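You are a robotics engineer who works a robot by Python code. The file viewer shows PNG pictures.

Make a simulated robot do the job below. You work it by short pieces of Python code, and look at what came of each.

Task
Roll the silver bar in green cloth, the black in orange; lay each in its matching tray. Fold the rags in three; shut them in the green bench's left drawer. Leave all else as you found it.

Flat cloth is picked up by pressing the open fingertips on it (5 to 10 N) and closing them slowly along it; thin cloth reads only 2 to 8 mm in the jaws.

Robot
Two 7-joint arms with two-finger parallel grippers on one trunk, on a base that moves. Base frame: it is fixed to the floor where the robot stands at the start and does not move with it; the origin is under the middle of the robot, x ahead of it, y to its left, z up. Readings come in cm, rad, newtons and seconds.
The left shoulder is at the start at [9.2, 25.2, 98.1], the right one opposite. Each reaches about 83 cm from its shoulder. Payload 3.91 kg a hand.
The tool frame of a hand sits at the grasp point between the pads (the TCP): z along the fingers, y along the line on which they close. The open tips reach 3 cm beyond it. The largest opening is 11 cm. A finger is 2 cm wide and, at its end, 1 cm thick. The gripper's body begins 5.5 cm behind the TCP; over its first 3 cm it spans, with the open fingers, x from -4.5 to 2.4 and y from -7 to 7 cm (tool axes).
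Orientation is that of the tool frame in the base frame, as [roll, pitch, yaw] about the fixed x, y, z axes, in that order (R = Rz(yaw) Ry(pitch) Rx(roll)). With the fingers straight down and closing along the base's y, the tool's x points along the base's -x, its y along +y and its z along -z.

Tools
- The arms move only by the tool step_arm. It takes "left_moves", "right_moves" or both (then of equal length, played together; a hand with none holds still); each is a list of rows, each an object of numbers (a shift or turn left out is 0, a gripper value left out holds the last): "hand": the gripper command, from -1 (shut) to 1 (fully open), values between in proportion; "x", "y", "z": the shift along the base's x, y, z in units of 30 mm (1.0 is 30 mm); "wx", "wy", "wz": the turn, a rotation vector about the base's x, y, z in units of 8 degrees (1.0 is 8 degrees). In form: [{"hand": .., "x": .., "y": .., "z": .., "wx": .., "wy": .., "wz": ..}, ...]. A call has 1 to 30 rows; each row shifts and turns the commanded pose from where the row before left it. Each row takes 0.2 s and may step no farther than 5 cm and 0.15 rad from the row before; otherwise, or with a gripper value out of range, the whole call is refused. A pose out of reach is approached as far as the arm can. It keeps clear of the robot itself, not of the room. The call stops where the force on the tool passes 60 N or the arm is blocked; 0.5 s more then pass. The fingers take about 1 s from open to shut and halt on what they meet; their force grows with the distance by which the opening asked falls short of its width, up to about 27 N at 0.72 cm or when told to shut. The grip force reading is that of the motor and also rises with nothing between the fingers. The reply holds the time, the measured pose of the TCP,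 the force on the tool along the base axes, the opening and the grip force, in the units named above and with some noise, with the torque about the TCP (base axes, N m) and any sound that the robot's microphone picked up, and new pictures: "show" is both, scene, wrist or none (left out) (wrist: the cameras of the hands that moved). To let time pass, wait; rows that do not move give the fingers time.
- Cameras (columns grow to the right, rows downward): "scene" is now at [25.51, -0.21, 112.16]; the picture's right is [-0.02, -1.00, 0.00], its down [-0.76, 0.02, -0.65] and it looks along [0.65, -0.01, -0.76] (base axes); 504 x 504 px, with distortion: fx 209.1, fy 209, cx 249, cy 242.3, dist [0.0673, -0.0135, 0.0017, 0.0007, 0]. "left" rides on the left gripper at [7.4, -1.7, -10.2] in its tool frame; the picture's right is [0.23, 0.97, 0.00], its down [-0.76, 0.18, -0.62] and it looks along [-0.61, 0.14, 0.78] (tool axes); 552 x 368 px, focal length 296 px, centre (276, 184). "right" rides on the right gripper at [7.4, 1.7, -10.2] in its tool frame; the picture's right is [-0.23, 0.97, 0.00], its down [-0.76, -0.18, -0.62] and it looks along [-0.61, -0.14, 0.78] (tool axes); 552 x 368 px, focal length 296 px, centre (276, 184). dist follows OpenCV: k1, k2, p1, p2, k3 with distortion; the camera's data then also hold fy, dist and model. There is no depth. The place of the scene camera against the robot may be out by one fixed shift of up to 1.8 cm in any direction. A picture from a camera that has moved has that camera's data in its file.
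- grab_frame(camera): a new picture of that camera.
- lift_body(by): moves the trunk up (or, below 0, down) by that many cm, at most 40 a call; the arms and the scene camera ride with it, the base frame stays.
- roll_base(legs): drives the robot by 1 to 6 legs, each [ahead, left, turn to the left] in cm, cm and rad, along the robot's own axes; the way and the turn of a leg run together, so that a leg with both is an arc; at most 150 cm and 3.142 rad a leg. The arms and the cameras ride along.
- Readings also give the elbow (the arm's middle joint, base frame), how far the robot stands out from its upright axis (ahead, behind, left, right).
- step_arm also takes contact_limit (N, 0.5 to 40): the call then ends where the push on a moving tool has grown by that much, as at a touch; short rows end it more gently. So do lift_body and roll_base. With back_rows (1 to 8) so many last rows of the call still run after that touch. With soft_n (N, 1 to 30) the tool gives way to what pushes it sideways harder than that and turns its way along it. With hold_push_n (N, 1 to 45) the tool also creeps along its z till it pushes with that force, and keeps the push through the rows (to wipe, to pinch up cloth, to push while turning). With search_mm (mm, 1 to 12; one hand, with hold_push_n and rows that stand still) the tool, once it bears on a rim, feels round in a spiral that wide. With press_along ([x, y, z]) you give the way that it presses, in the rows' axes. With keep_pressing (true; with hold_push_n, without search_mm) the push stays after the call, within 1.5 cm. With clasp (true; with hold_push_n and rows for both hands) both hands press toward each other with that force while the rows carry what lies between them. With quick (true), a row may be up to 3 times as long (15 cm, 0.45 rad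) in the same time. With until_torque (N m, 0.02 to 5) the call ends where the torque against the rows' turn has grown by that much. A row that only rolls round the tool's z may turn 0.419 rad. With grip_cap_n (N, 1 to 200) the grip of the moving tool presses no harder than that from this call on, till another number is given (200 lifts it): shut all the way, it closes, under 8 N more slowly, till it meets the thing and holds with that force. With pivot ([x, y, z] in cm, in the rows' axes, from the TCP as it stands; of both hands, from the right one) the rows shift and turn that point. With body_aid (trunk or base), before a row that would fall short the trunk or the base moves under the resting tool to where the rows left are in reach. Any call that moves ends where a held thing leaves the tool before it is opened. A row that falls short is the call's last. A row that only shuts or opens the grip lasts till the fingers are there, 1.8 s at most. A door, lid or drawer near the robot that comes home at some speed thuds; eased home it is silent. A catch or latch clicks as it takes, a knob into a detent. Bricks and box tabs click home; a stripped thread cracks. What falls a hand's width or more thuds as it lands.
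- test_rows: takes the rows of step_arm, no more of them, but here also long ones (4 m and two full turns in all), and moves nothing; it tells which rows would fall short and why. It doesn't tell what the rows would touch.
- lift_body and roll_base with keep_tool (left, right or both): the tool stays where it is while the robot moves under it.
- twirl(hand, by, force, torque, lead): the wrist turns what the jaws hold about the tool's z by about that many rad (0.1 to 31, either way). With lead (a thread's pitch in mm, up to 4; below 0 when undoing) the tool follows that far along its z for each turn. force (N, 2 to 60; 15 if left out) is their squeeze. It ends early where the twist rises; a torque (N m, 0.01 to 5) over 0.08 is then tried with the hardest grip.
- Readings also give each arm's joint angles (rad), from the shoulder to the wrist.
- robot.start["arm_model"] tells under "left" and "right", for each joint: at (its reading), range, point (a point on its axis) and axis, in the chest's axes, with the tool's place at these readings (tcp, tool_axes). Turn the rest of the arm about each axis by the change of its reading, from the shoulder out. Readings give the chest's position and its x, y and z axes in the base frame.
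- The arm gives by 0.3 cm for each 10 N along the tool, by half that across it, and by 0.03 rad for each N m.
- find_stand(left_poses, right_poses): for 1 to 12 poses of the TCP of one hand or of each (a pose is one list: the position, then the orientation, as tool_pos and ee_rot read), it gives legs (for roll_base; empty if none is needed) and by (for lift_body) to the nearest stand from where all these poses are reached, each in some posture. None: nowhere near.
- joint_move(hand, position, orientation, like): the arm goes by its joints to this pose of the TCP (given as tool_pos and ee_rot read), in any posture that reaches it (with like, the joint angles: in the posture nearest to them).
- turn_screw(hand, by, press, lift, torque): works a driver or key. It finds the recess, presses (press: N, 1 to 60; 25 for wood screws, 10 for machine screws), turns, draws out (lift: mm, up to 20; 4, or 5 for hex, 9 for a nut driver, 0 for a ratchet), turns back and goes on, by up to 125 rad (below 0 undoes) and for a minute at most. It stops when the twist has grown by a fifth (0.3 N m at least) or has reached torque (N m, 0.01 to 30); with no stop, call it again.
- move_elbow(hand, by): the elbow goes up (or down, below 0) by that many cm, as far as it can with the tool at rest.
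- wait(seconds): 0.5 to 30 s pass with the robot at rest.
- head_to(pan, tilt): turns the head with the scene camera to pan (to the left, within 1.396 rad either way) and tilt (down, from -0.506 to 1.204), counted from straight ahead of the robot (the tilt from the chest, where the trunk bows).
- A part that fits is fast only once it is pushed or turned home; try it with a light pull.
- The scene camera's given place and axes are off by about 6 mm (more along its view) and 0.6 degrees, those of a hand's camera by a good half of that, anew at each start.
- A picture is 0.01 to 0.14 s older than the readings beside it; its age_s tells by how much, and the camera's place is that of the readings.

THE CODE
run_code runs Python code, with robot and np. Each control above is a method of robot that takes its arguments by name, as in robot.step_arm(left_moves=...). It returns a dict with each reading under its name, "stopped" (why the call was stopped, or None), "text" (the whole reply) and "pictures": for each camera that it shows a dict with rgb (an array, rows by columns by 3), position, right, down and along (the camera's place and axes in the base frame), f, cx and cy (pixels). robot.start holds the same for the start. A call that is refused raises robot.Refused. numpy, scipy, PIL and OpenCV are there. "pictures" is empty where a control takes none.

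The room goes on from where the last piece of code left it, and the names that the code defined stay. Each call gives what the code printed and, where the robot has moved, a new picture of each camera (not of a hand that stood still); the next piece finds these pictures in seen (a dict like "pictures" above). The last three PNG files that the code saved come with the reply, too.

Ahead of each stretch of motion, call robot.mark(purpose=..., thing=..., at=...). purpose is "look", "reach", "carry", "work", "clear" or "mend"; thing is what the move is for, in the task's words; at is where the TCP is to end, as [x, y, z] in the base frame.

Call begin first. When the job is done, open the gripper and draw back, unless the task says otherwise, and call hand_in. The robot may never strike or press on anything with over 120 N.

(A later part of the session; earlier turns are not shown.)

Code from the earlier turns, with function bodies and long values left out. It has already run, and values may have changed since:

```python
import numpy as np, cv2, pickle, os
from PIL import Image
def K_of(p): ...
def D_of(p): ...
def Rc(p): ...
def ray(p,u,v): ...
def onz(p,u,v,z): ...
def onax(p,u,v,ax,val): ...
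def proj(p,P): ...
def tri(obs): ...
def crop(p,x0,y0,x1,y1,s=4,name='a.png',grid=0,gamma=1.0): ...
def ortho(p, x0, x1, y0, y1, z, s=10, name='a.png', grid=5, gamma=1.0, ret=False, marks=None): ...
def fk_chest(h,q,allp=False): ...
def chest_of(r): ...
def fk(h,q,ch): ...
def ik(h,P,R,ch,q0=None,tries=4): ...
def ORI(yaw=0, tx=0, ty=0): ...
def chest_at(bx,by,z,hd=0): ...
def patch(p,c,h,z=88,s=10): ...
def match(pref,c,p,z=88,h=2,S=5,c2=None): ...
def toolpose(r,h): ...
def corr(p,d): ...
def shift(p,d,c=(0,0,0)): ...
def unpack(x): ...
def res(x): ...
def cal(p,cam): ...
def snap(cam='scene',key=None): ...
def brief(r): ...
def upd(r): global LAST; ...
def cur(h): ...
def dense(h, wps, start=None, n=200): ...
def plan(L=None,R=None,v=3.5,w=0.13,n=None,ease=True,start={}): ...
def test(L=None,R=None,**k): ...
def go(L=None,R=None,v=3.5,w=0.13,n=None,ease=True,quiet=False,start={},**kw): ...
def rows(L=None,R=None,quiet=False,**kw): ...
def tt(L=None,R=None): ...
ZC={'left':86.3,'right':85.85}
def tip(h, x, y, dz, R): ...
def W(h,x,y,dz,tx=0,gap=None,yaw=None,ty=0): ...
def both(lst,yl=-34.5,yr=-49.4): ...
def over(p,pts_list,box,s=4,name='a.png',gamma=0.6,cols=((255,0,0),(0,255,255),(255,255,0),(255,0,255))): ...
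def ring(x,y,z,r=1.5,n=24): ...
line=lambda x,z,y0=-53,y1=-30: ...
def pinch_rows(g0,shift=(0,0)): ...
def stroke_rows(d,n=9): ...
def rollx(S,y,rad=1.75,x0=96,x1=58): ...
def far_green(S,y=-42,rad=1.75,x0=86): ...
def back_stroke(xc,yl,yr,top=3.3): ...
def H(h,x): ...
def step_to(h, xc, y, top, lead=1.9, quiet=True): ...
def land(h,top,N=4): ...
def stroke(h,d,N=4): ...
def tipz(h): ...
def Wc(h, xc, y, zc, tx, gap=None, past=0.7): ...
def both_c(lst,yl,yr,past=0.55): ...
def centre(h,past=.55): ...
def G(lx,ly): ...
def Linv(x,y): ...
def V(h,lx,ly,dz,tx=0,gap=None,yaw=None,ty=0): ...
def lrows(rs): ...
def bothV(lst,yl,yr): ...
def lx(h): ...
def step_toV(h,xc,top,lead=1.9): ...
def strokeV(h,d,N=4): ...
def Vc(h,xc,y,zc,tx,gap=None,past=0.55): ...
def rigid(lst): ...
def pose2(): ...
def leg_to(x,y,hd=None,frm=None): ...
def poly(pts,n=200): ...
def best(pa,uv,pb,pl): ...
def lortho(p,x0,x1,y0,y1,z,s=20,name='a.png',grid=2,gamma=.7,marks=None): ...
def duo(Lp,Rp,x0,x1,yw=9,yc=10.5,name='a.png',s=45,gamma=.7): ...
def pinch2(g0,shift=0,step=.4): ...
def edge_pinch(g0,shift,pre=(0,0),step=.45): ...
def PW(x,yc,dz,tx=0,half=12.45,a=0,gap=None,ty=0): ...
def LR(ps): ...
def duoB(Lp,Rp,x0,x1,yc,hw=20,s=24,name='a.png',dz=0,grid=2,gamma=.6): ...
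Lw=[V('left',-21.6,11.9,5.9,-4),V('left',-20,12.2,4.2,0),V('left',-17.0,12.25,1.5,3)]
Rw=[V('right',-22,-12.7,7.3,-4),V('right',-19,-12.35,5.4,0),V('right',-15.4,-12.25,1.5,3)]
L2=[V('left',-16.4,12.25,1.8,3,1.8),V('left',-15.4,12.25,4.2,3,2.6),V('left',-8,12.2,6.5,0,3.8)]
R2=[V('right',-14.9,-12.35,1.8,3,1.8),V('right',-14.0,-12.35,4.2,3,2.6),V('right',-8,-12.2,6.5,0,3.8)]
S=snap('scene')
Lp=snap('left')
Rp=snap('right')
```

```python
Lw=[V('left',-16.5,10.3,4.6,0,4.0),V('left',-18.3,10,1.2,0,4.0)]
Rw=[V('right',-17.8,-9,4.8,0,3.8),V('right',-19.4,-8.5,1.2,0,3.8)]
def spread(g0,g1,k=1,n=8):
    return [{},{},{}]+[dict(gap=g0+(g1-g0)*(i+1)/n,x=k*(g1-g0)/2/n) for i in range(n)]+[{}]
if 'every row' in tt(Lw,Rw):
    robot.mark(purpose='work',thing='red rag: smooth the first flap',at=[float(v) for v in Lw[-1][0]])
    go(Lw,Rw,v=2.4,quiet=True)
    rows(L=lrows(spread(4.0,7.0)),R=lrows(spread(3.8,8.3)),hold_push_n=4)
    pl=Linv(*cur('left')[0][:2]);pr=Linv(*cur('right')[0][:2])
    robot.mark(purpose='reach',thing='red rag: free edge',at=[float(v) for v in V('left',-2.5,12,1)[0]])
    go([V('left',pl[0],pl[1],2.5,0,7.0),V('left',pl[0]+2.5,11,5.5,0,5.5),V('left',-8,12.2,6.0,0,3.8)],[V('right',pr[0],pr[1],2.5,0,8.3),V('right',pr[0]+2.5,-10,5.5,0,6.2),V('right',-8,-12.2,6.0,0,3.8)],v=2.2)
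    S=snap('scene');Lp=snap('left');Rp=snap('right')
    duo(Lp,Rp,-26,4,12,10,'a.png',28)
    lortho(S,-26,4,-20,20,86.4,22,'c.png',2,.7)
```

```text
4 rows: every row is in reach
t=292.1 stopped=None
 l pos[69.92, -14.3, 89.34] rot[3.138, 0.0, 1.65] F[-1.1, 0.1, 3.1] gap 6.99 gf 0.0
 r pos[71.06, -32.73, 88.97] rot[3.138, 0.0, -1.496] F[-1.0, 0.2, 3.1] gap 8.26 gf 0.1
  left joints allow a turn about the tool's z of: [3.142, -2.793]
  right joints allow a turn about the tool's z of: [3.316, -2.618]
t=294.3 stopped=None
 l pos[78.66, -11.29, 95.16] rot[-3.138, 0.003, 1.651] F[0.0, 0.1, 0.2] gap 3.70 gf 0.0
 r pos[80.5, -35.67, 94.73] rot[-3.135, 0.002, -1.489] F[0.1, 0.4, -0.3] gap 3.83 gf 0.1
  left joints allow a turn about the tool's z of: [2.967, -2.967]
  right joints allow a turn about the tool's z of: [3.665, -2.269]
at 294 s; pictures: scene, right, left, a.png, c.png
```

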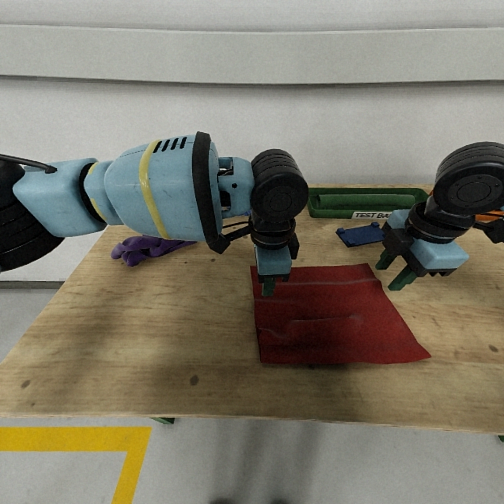

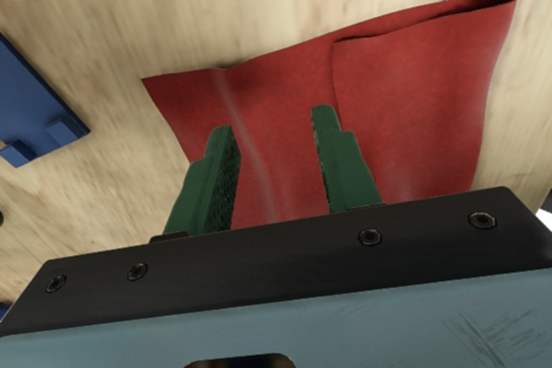

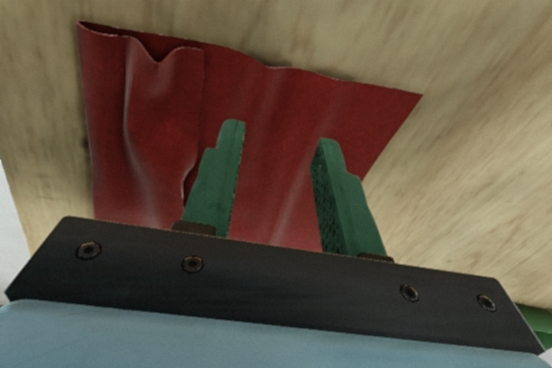

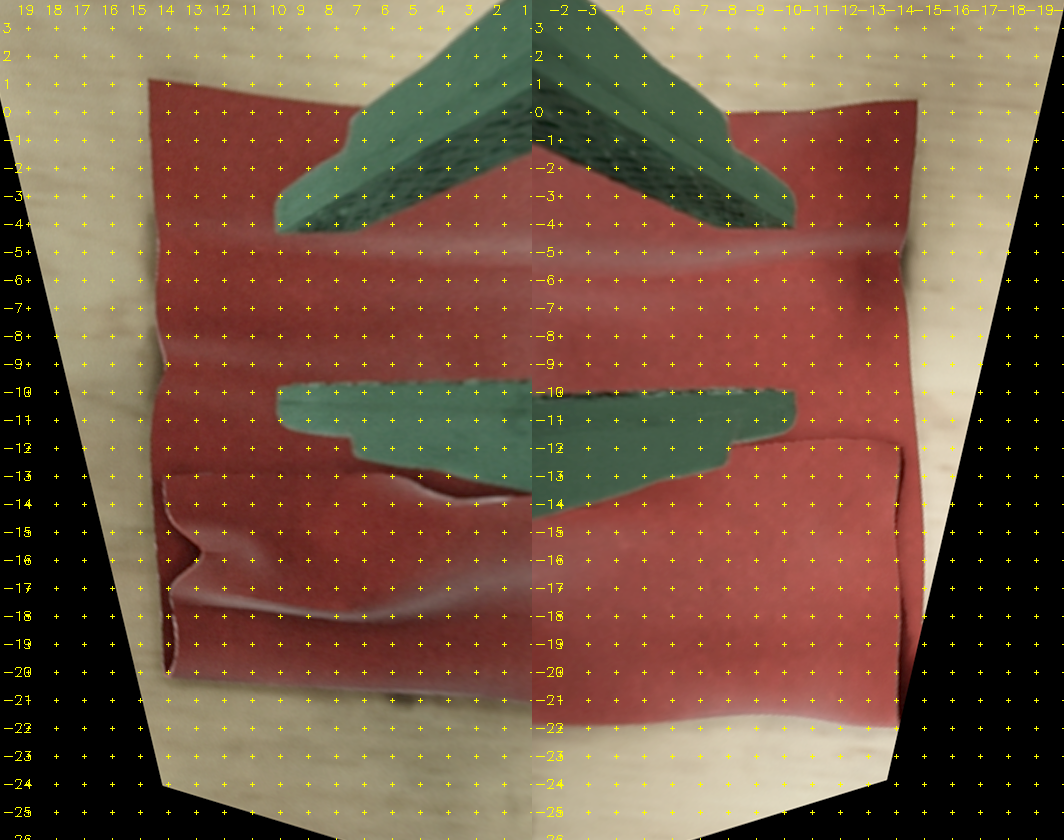

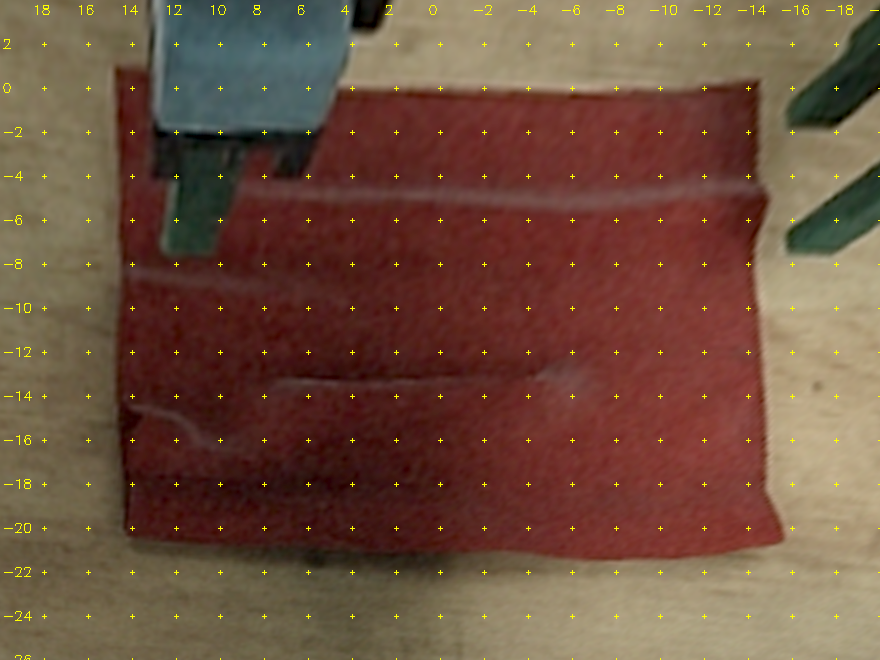

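```python
Lw=[V('left',-14.5,12.5,4.0,0,2.6),V('left',-15.9,12.6,1.6,0,2.4),V('left',-15.9,12.6,.45,0,2.4)]
Rw=[V('right',-15.5,-3.5,4.5,0,.8),V('right',-17.8,0.2,2.0,0,0),V('right',-17.6,0.3,.7,0,0)]
L3=[V('left',-14.8,12.6,.8,0,0),V('left',-13.2,12.7,.75,0,0)];R3=[V('right',-16,.3,.6,0,0),V('right',-14,.3,.55,0,0)]
if 'every row' in tt(Lw+L3,Rw+R3):
    robot.mark(purpose='mend',thing='red rag: pleat in the first flap',at=[float(v) for v in L3[-1][0]])
    go(Lw,Rw,v=2.4,quiet=True)
    Lp0=snap('left')
    r=rows(L=[dict(gap=0)])
    go(L3,R3,v=.9)
    S=snap('scene');Lp=snap('left');Rp=snap('right')
    Image.fromarray(np.vstack([np.hstack([Lp0['rgb'],Lp['rgb']]),np.hstack([Rp['rgb'],S['rgb'][136:,:].take(np.arange(552)%504,1)])])).save('b.png')
    lortho(Lp,-24,-4,2,19,ZC['left'],40,'a.png',1,.6)
```

```text
5 rows: every row is in reach
t=301.9 stopped=None
 l pos[70.63, -11.63, 89.78] rot[3.14, 0.004, 1.655] F[0.1, 0.1, 0.8] gap 0.27 gf 11.3
 r pos[69.9, -24.04, 89.53] rot[3.138, 0.0, -1.491] F[0.3, 0.3, -0.2] gap 0.00 gf 21.0
  left joints allow a turn about the tool's z of: [3.142, -2.793]
t=303.4 stopped=None
 l pos[73.33, -11.3, 90.01] rot[3.14, -0.005, 1.646] F[-0.3, 0.1, -0.2] gap 0.27 gf 11.1
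 r pos[73.57, -23.62, 89.43] rot[3.138, 0.0, -1.491] F[0.2, 0.5, -0.1] gap 0.00 gf 21.3
  left joints allow a turn about the tool's z of: [3.142, -2.793]
  right joints allow a turn about the tool's z of: [3.142, -2.793]
at 303 s; pictures: scene, right, left, b.png, a.png
```

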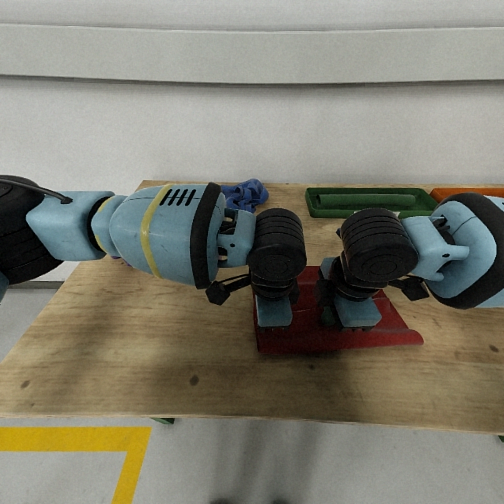

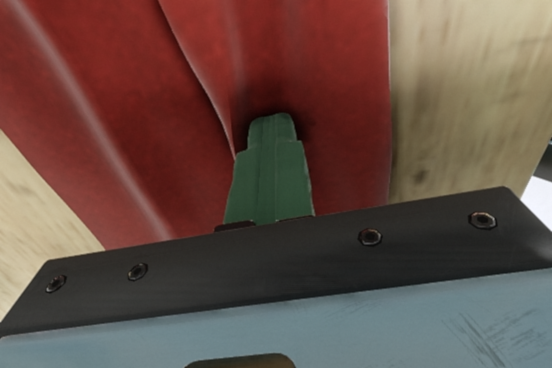

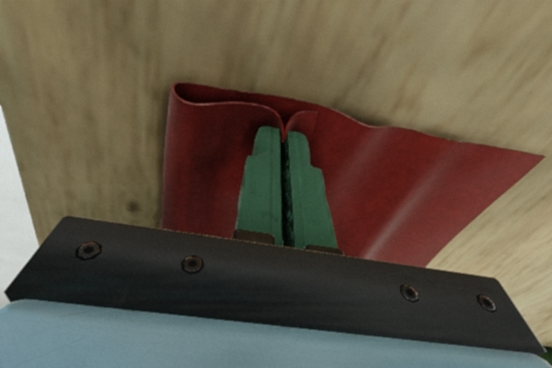

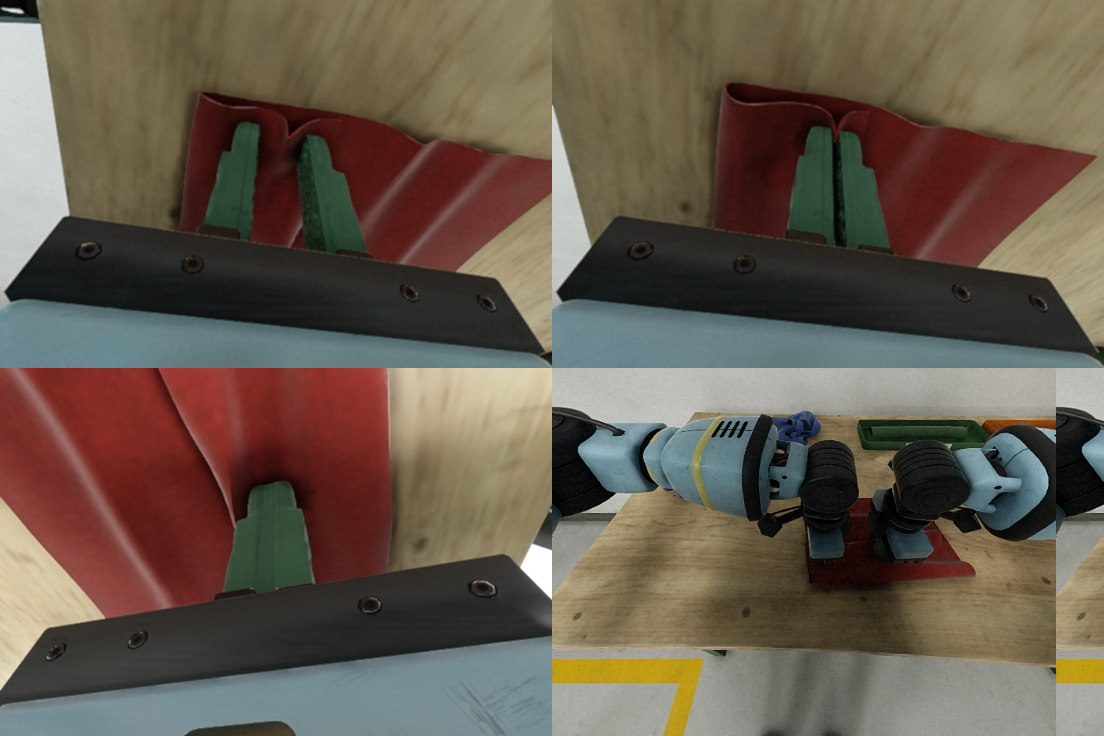

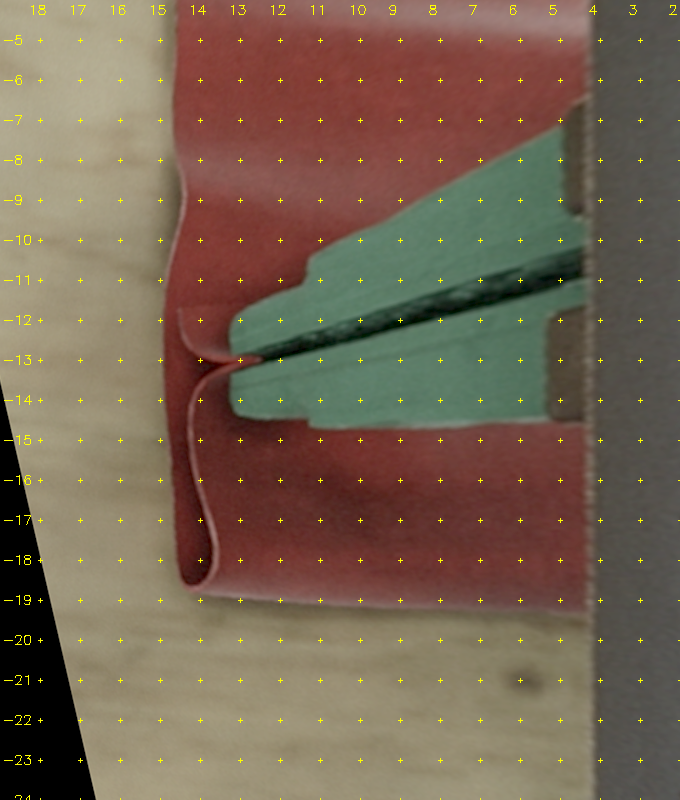

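```python
lortho(S,-26,4,-20,20,86.5,22,'c.png',2,.7)
lortho(Rp,-24,2,-16,6,ZC['right']+.3,36,'a.png',1,.6)
```

```text
at 303 s; pictures: c.png, a.png
```

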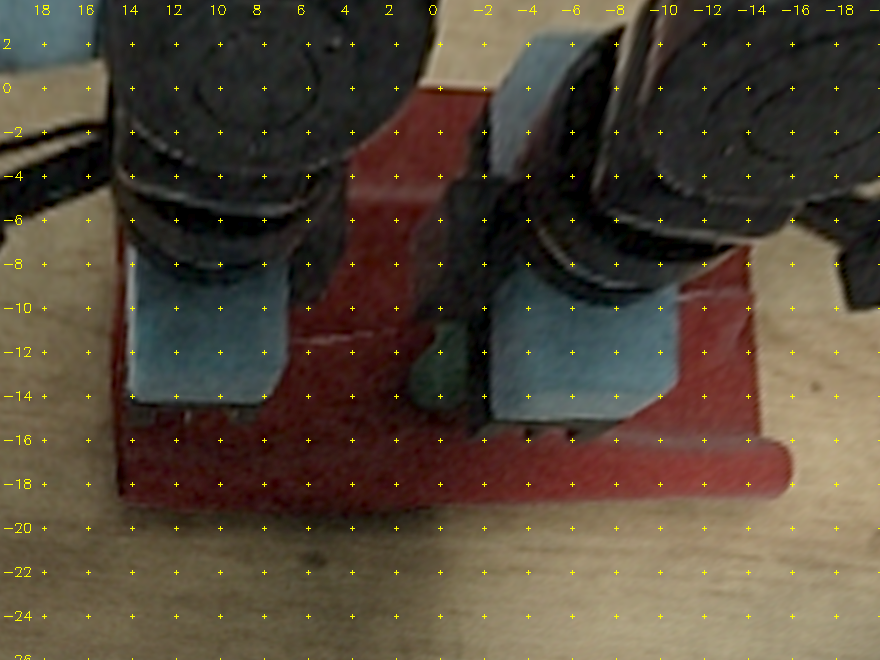

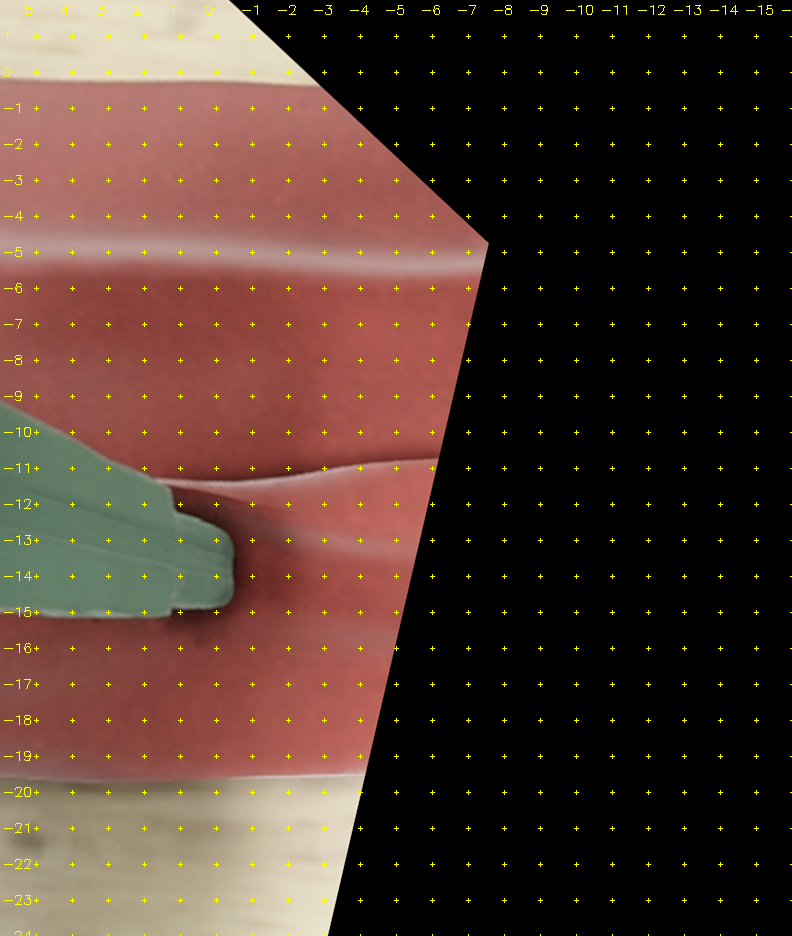

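```python
robot.mark(purpose='work',thing='red rag: smooth the first flap',at=[float(v) for v in V('left',-13,12.7,.1)[0]])
go([V('left',-14.8,12.7,.5,0,0)],[V('right',-15.2,.3,.45,0,0)],n=3,quiet=True)
def spread0(g1,k=1,n=6,g00=1.3):
    gs=np.linspace(g00,g1,n);ds=np.diff(np.r_[0.2,gs])
    return [{},{},{}]+[dict(gap=float(g),x=k*d/2) for g,d in zip(gs,ds)]+[{},{}]
rows(L=lrows(spread0(3.8)),R=lrows(spread0(4.8)),hold_push_n=3)
pl=Linv(*cur('left')[0][:2]);pr=Linv(*cur('right')[0][:2])
robot.mark(purpose='reach',thing='red rag: free edge',at=[float(v) for v in V('left',-2.5,12,1)[0]])
go([V('left',pl[0],pl[1],2.5,0,3.8),V('left',pl[0]+2,12.5,4.8,0,3.8),V('left',-5,12.3,5.0,0,3.8)],[V('right',pr[0],pr[1],2.5,0,4.8),V('right',pr[0]+2,-3,4.8,0,4.4),V('right',-5,-12.2,5.0,0,3.8)],v=2.2)
S=snap('scene');Lp=snap('left');Rp=snap('right')
duo(Lp,Rp,-26,4,12,10,'a.png',28)
lortho(S,-26,4,-20,20,86.4,22,'c.png',2,.7)
```

```text
t=307.0 stopped=None
 l pos[73.55, -11.24, 89.43] rot[-3.136, 0.002, 1.648] F[-0.9, -0.1, 2.9] gap 3.75 gf 0.0
 r pos[74.53, -23.66, 88.93] rot[-3.141, 0.0, -1.494] F[-1.2, 0.3, 2.6] gap 4.81 gf 0.1
  left joints allow a turn about the tool's z of: [3.142, -2.967]
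  right joints allow a turn about the tool's z of: [3.316, -2.793]
t=309.3 stopped=None
 l pos[81.55, -11.0, 94.14] rot[3.14, 0.002, 1.646] F[-0.3, 0.2, -0.2] gap 3.78 gf 0.0
 r pos[83.53, -35.54, 93.65] rot[3.142, -0.003, -1.496] F[0.4, 0.5, -0.1] gap 3.83 gf 0.0
  left joints allow a turn about the tool's z of: [2.793, -2.967]
  right joints allow a turn about the tool's z of: [3.665, -2.269]
at 309 s; pictures: scene, right, left, a.png, c.png
```

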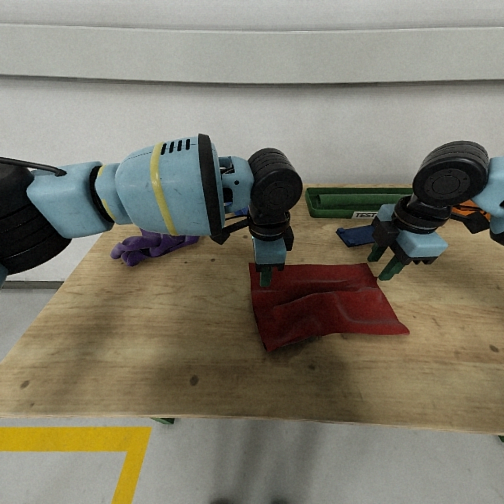

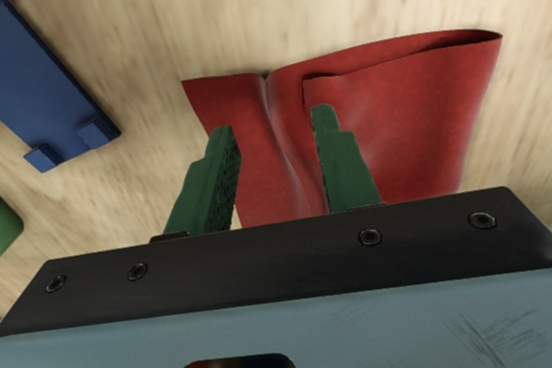

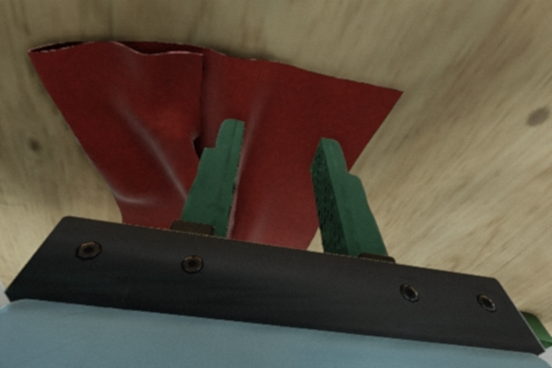

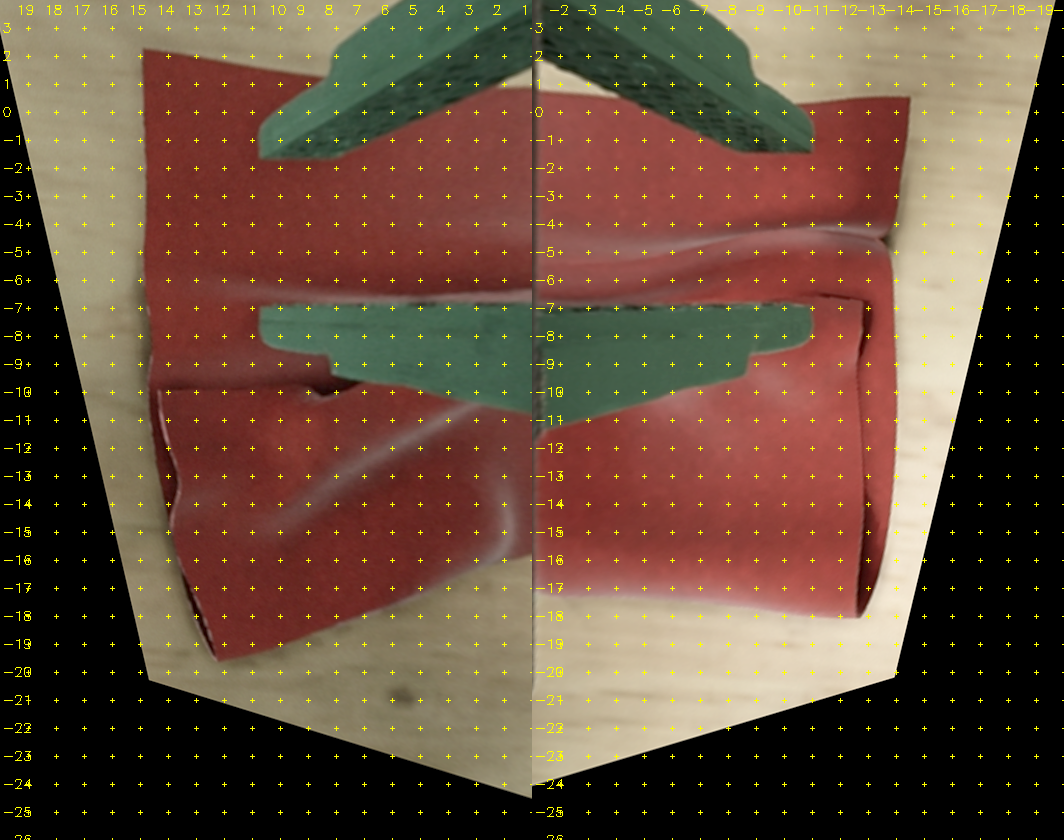

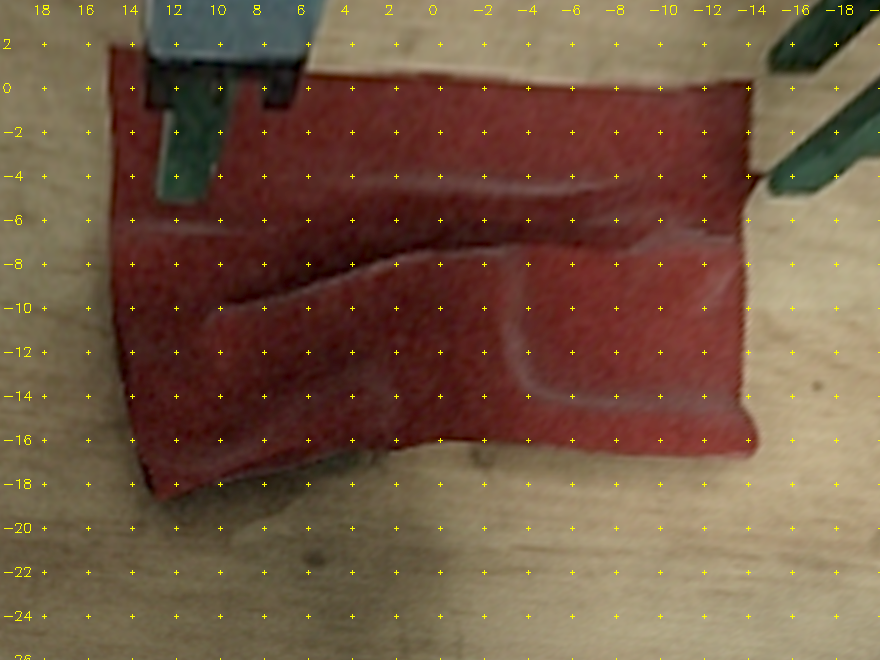

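```python
Lw=[V('left',-1.2,12.6,2.8,0,3.8),V('left',-.4,12.6,.7,0,3.8)]
Rw=[V('right',-1.9,-12.2,3.4,0,3.4),V('right',-1.6,-12.2,.7,0,3.4)]
if 'every row' in tt(Lw,Rw):
    go(Lw,Rw,v=1.8)
    Lp=snap('left');Rp=snap('right')
    Image.fromarray(np.hstack([lortho(Lp,-7,5,6,18,ZC['left'],50,None,1,.6),lortho(Rp,-7,5,-18,-6,ZC['right'],50,None,1,.6)])).save('a.png')
```

```text
2 rows: every row is in reach
t=311.1 stopped=None
 l pos[86.13, -10.34, 90.07] rot[-3.142, -0.004, 1.653] F[-0.1, 0.1, -0.1] gap 3.78 gf 0.0
 r pos[86.84, -35.12, 89.6] rot[-3.14, 0.004, -1.487] F[0.6, 0.2, -0.3] gap 3.54 gf 0.1
  left joints allow a turn about the tool's z of: [2.618, -3.316]
  right joints allow a turn about the tool's z of: [3.84, -2.094]
at 311 s; pictures: scene, right, left, a.png
```

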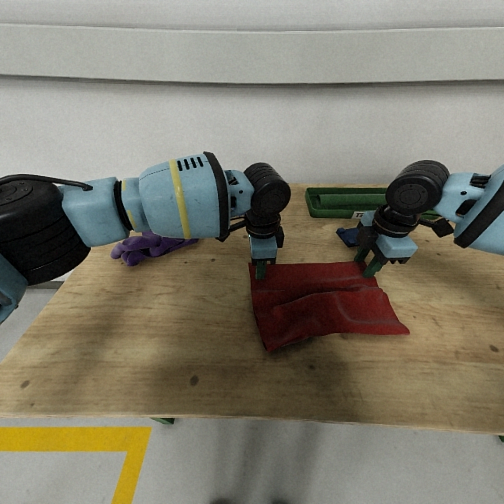

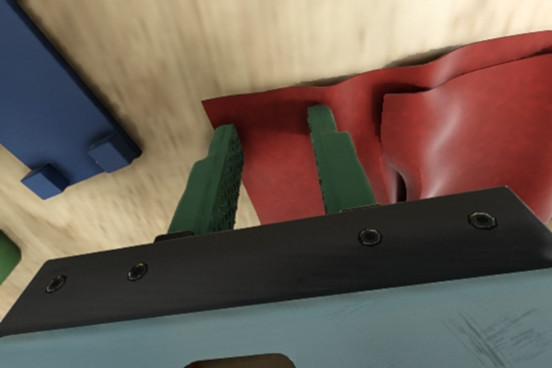

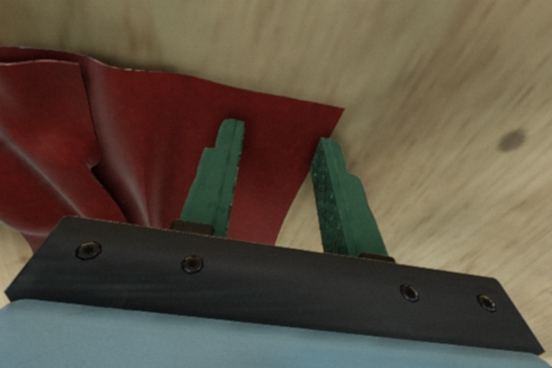

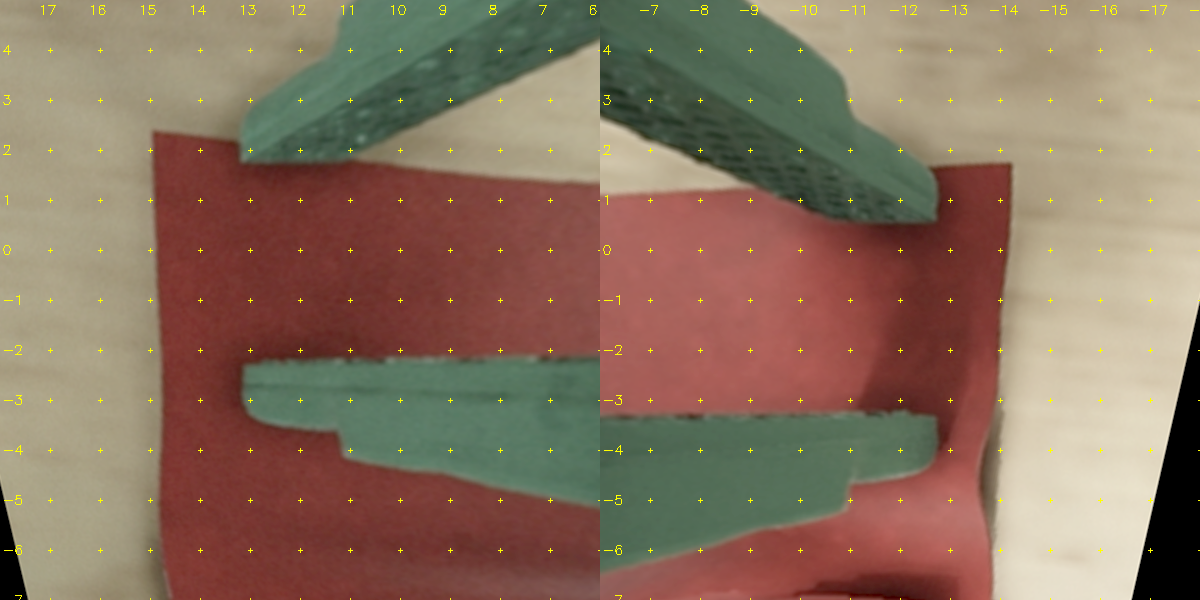

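```python
go([V('left',-.35,12.6,.6,0,3.8),V('left',-.3,12.6,.4,0,3.8)],[V('right',-1.0,-12.1,1.1,0,3.6),V('right',-.4,-12.1,.45,0,3.8)],n=4)
Lp=snap('left');Rp=snap('right')
Image.fromarray(np.hstack([lortho(Lp,-7,5,6,18,ZC['left'],50,None,1,.6),lortho(Rp,-7,5,-18,-6,ZC['right'],50,None,1,.6)])).save('a.png')
```

```text
t=312.2 stopped=None
 l pos[86.2, -10.42, 89.66] rot[-3.142, -0.004, 1.653] F[-0.3, -0.1, 0.2] gap 3.78 gf 0.0
 r pos[88.07, -34.96, 89.27] rot[-3.142, 0.002, -1.498] F[0.1, 0.3, -0.2] gap 3.83 gf 0.0
  left joints allow a turn about the tool's z of: [2.618, -3.316]
  right joints allow a turn about the tool's z of: [3.84, -2.094]
at 312 s; pictures: scene, right, left, a.png
```

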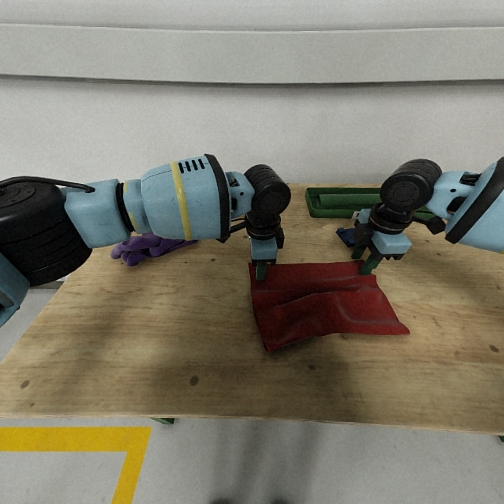

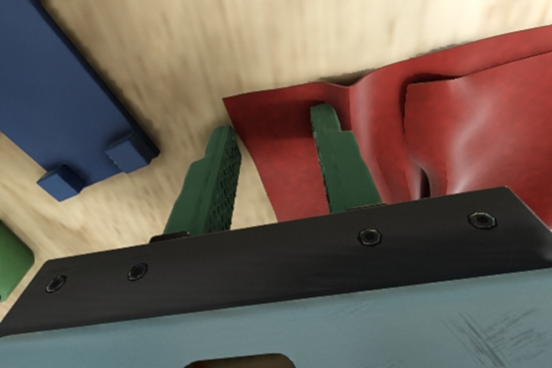

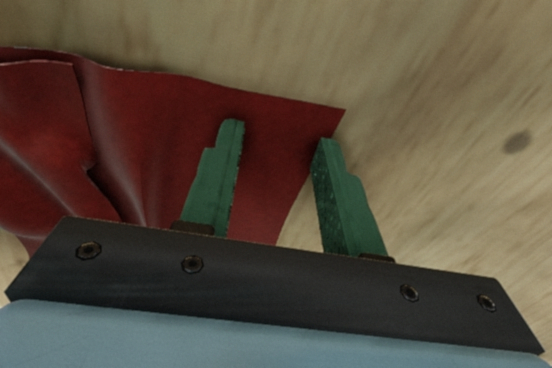

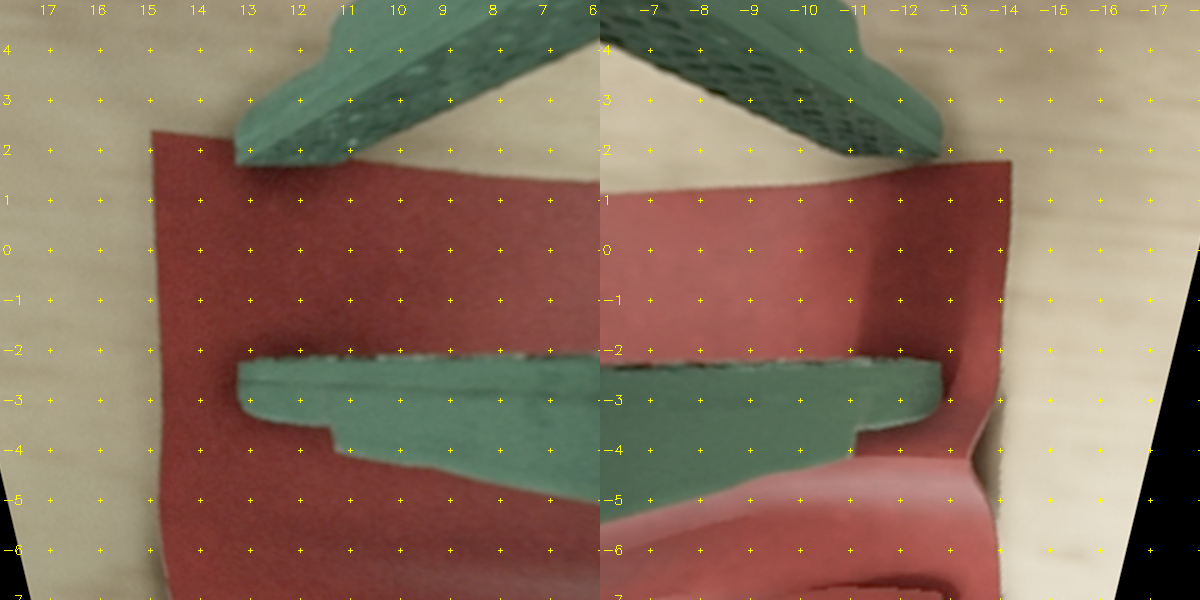

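```python
pl_=edge_pinch(3.8,-1.5,(0,0));pr_=edge_pinch(3.8,-1.5,(-.45,0))
r=rows(L=lrows(pl_),R=lrows(pr_),hold_push_n=8)
Lp=snap('left');Rp=snap('right')
Image.fromarray(np.vstack([Lp['rgb'][40:230,170:400],Rp['rgb'][40:230,170:400]])).resize((690,1140),Image.LANCZOS).save('b.png')
```

```text
t=315.0 stopped=None
 l pos[84.69, -10.65, 89.36] rot[3.134, 0.007, 1.648] F[1.9, -3.3, 7.7] gap 0.19 gf 27.1
 r pos[86.15, -34.91, 88.84] rot[-3.133, -0.002, -1.49] F[2.5, 3.1, 7.6] gap 0.30 gf 4.4
  left joints allow a turn about the tool's z of: [2.793, -3.142]
  right joints allow a turn about the tool's z of: [3.665, -2.094]
at 315 s; pictures: scene, right, left, b.png
```

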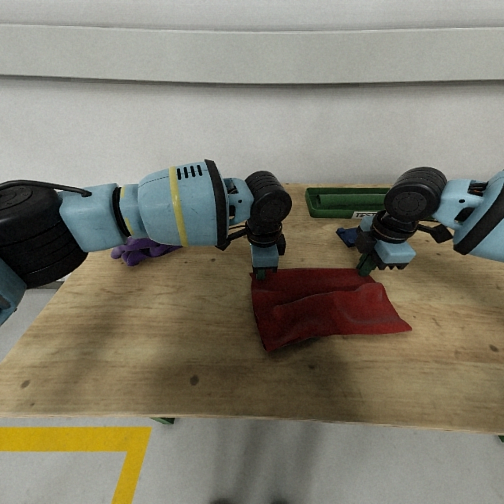

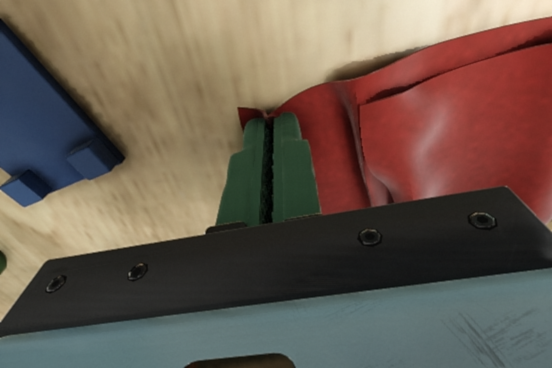

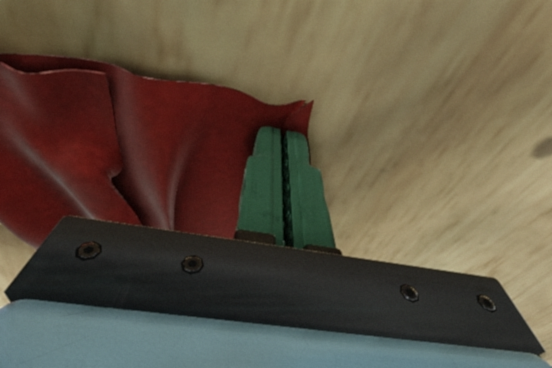

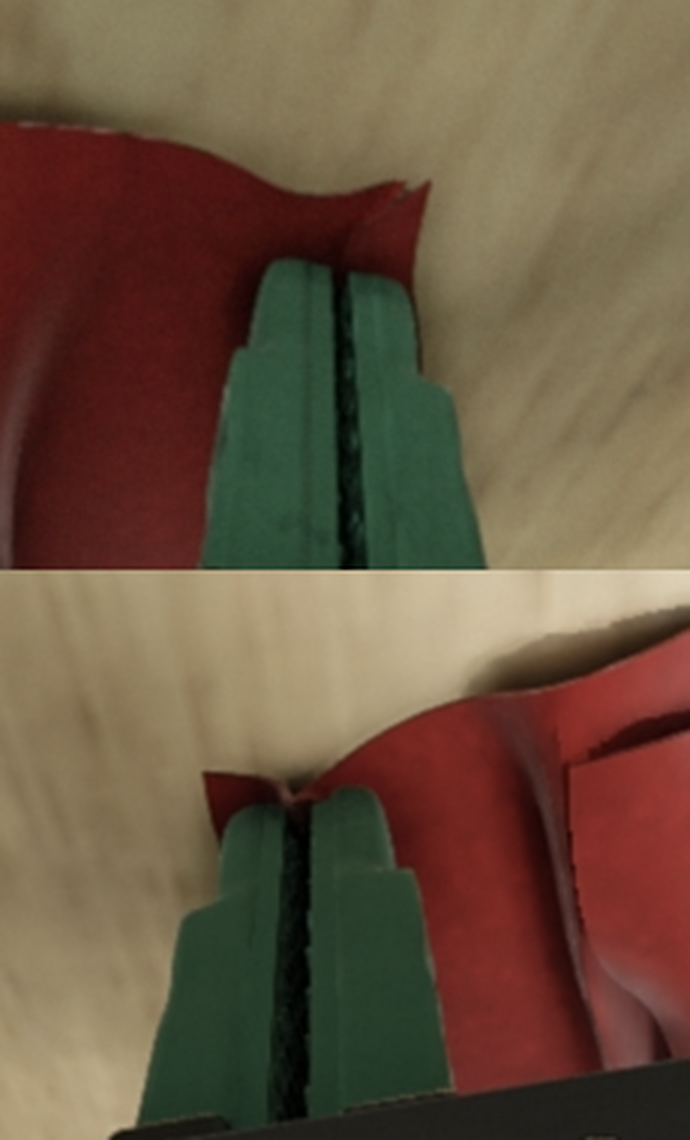

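```python
Lw=[V('left',-1.2,12.45,.9,0,0),V('left',2.6,12.3,1.6,0,0),V('left',2.6,12.3,3.5,0,0)]
Rw=[V('right',-1.5,-11.95,.9,0,0),V('right',2.6,-12.0,1.6,0,0),V('right',2.6,-12.0,3.5,0,0)]
if 'every row' in tt(Lw,Rw):
    robot.mark(purpose='work',thing='red rag: second fold',at=[float(v) for v in V('left',-12,12.3,1.5,20)[0]])
    go(Lw,Rw,v=1.2)
    S=snap('scene');Lp=snap('left');Rp=snap('right')
    duo(Lp,Rp,-20,8,12,10,'a.png',28)
    lortho(S,-22,8,-20,20,86.4,22,'c.png',2,.7)
```

```text
2 rows: every row is in reach
t=317.0 stopped=None
 l pos[89.09, -10.28, 92.36] rot[-3.135, -0.005, 1.655] F[0.0, 0.0, 0.0] gap 0.16 gf 26.9
 r pos[90.99, -34.81, 92.0] rot[3.135, -0.007, -1.497] F[0.4, 0.6, -0.5] gap 0.30 gf 4.7
  left joints allow a turn about the tool's z of: [2.618, -3.316]
  right joints allow a turn about the tool's z of: [3.84, -2.094]
at 317 s; pictures: scene, right, left, a.png, c.png
```

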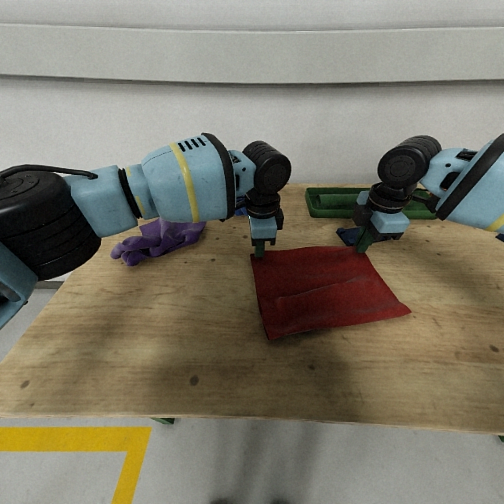

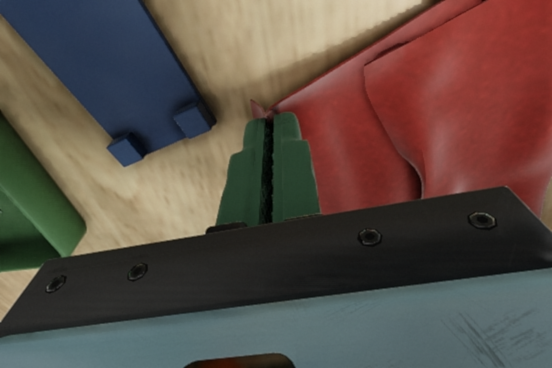

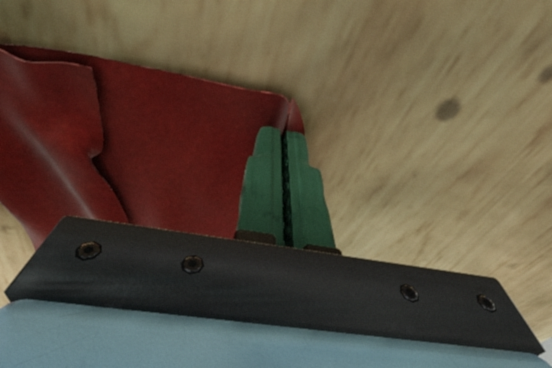

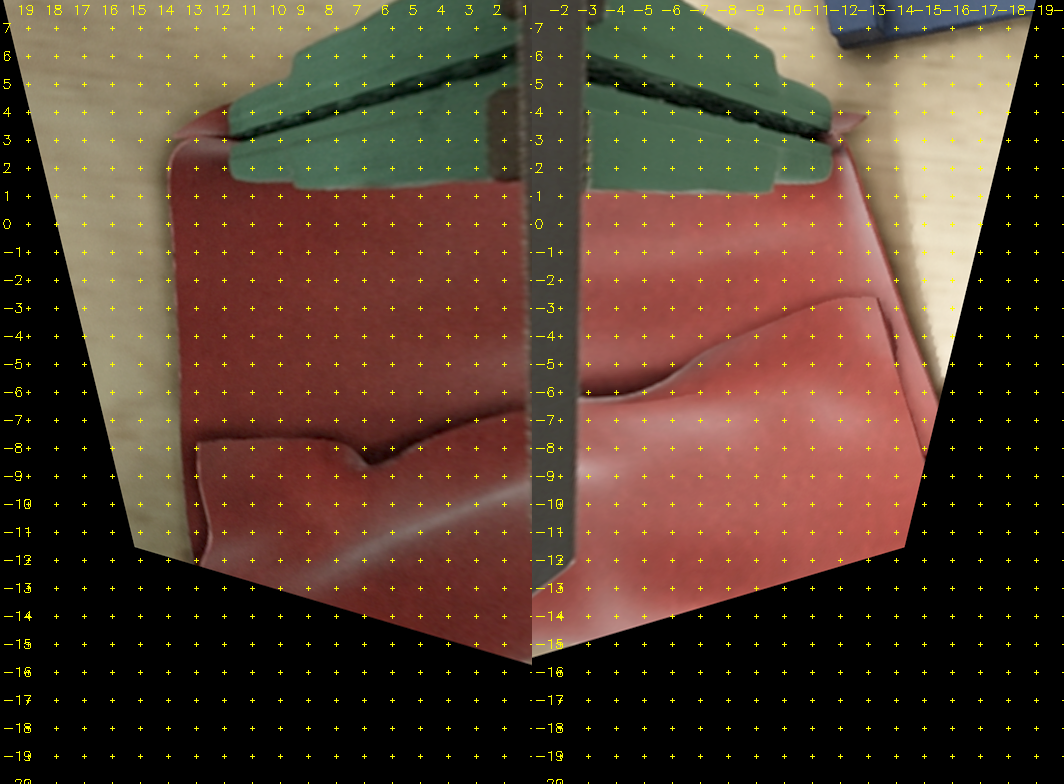

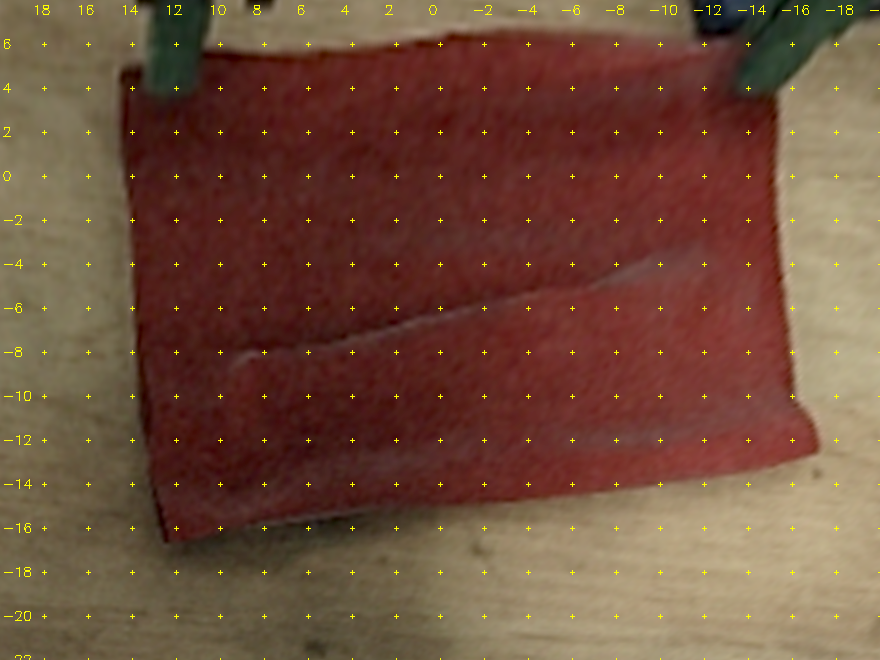

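```python
FR=dict(o=G(-15.1,-1.8),a=10.5);print(FR,Linv(*cur('left')[0][:2]),Linv(*cur('right')[0][:2]))
Lw=[V('left',15.8,12.2,6.8,2),V('left',10.8,12.2,8.2,12),V('left',5.6,12.2,6.0,24),V('left',2.9,12.2,1.9,32)]
Rw=[V('right',14,-12,4.8,2),V('right',10.8,-12,5.5,12),V('right',7.6,-12,4.3,24),V('right',5.8,-12,1.9,32)]
if 'every row' in tt(Lw,Rw):
    robot.mark(purpose='work',thing='red rag: second fold',at=[float(v) for v in Lw[-1][0]])
    go(Lw,Rw,v=1.6)
    S=snap('scene');Lp=snap('left');Rp=snap('right')
    duo(Lp,Rp,-6,18,12,10,'a.png',28)
    lortho(S,-8,20,-20,20,86.6,22,'c.png',2,.7)
```

```text
{'o': array([ 72.59, -25.88]), 'a': 10.5} [19.07 12.33] [ 16.47 -12.13]
5 rows: every row is in reach
t=324.7 stopped=None
 l pos[71.66, -13.61, 90.77] rot[2.585, -0.002, 1.751] F[-0.2, -0.1, 0.2] gap 0.16 gf 26.9
 r pos[78.8, -36.94, 90.19] rot[-2.581, 0.005, -1.388] F[0.3, 0.6, -0.2] gap 0.27 gf 5.1
  left joints allow a turn about the tool's z of: [2.618, -2.443]
  right joints allow a turn about the tool's z of: [3.665, -2.618]
at 325 s; pictures: scene, right, left, a.png, c.png
```

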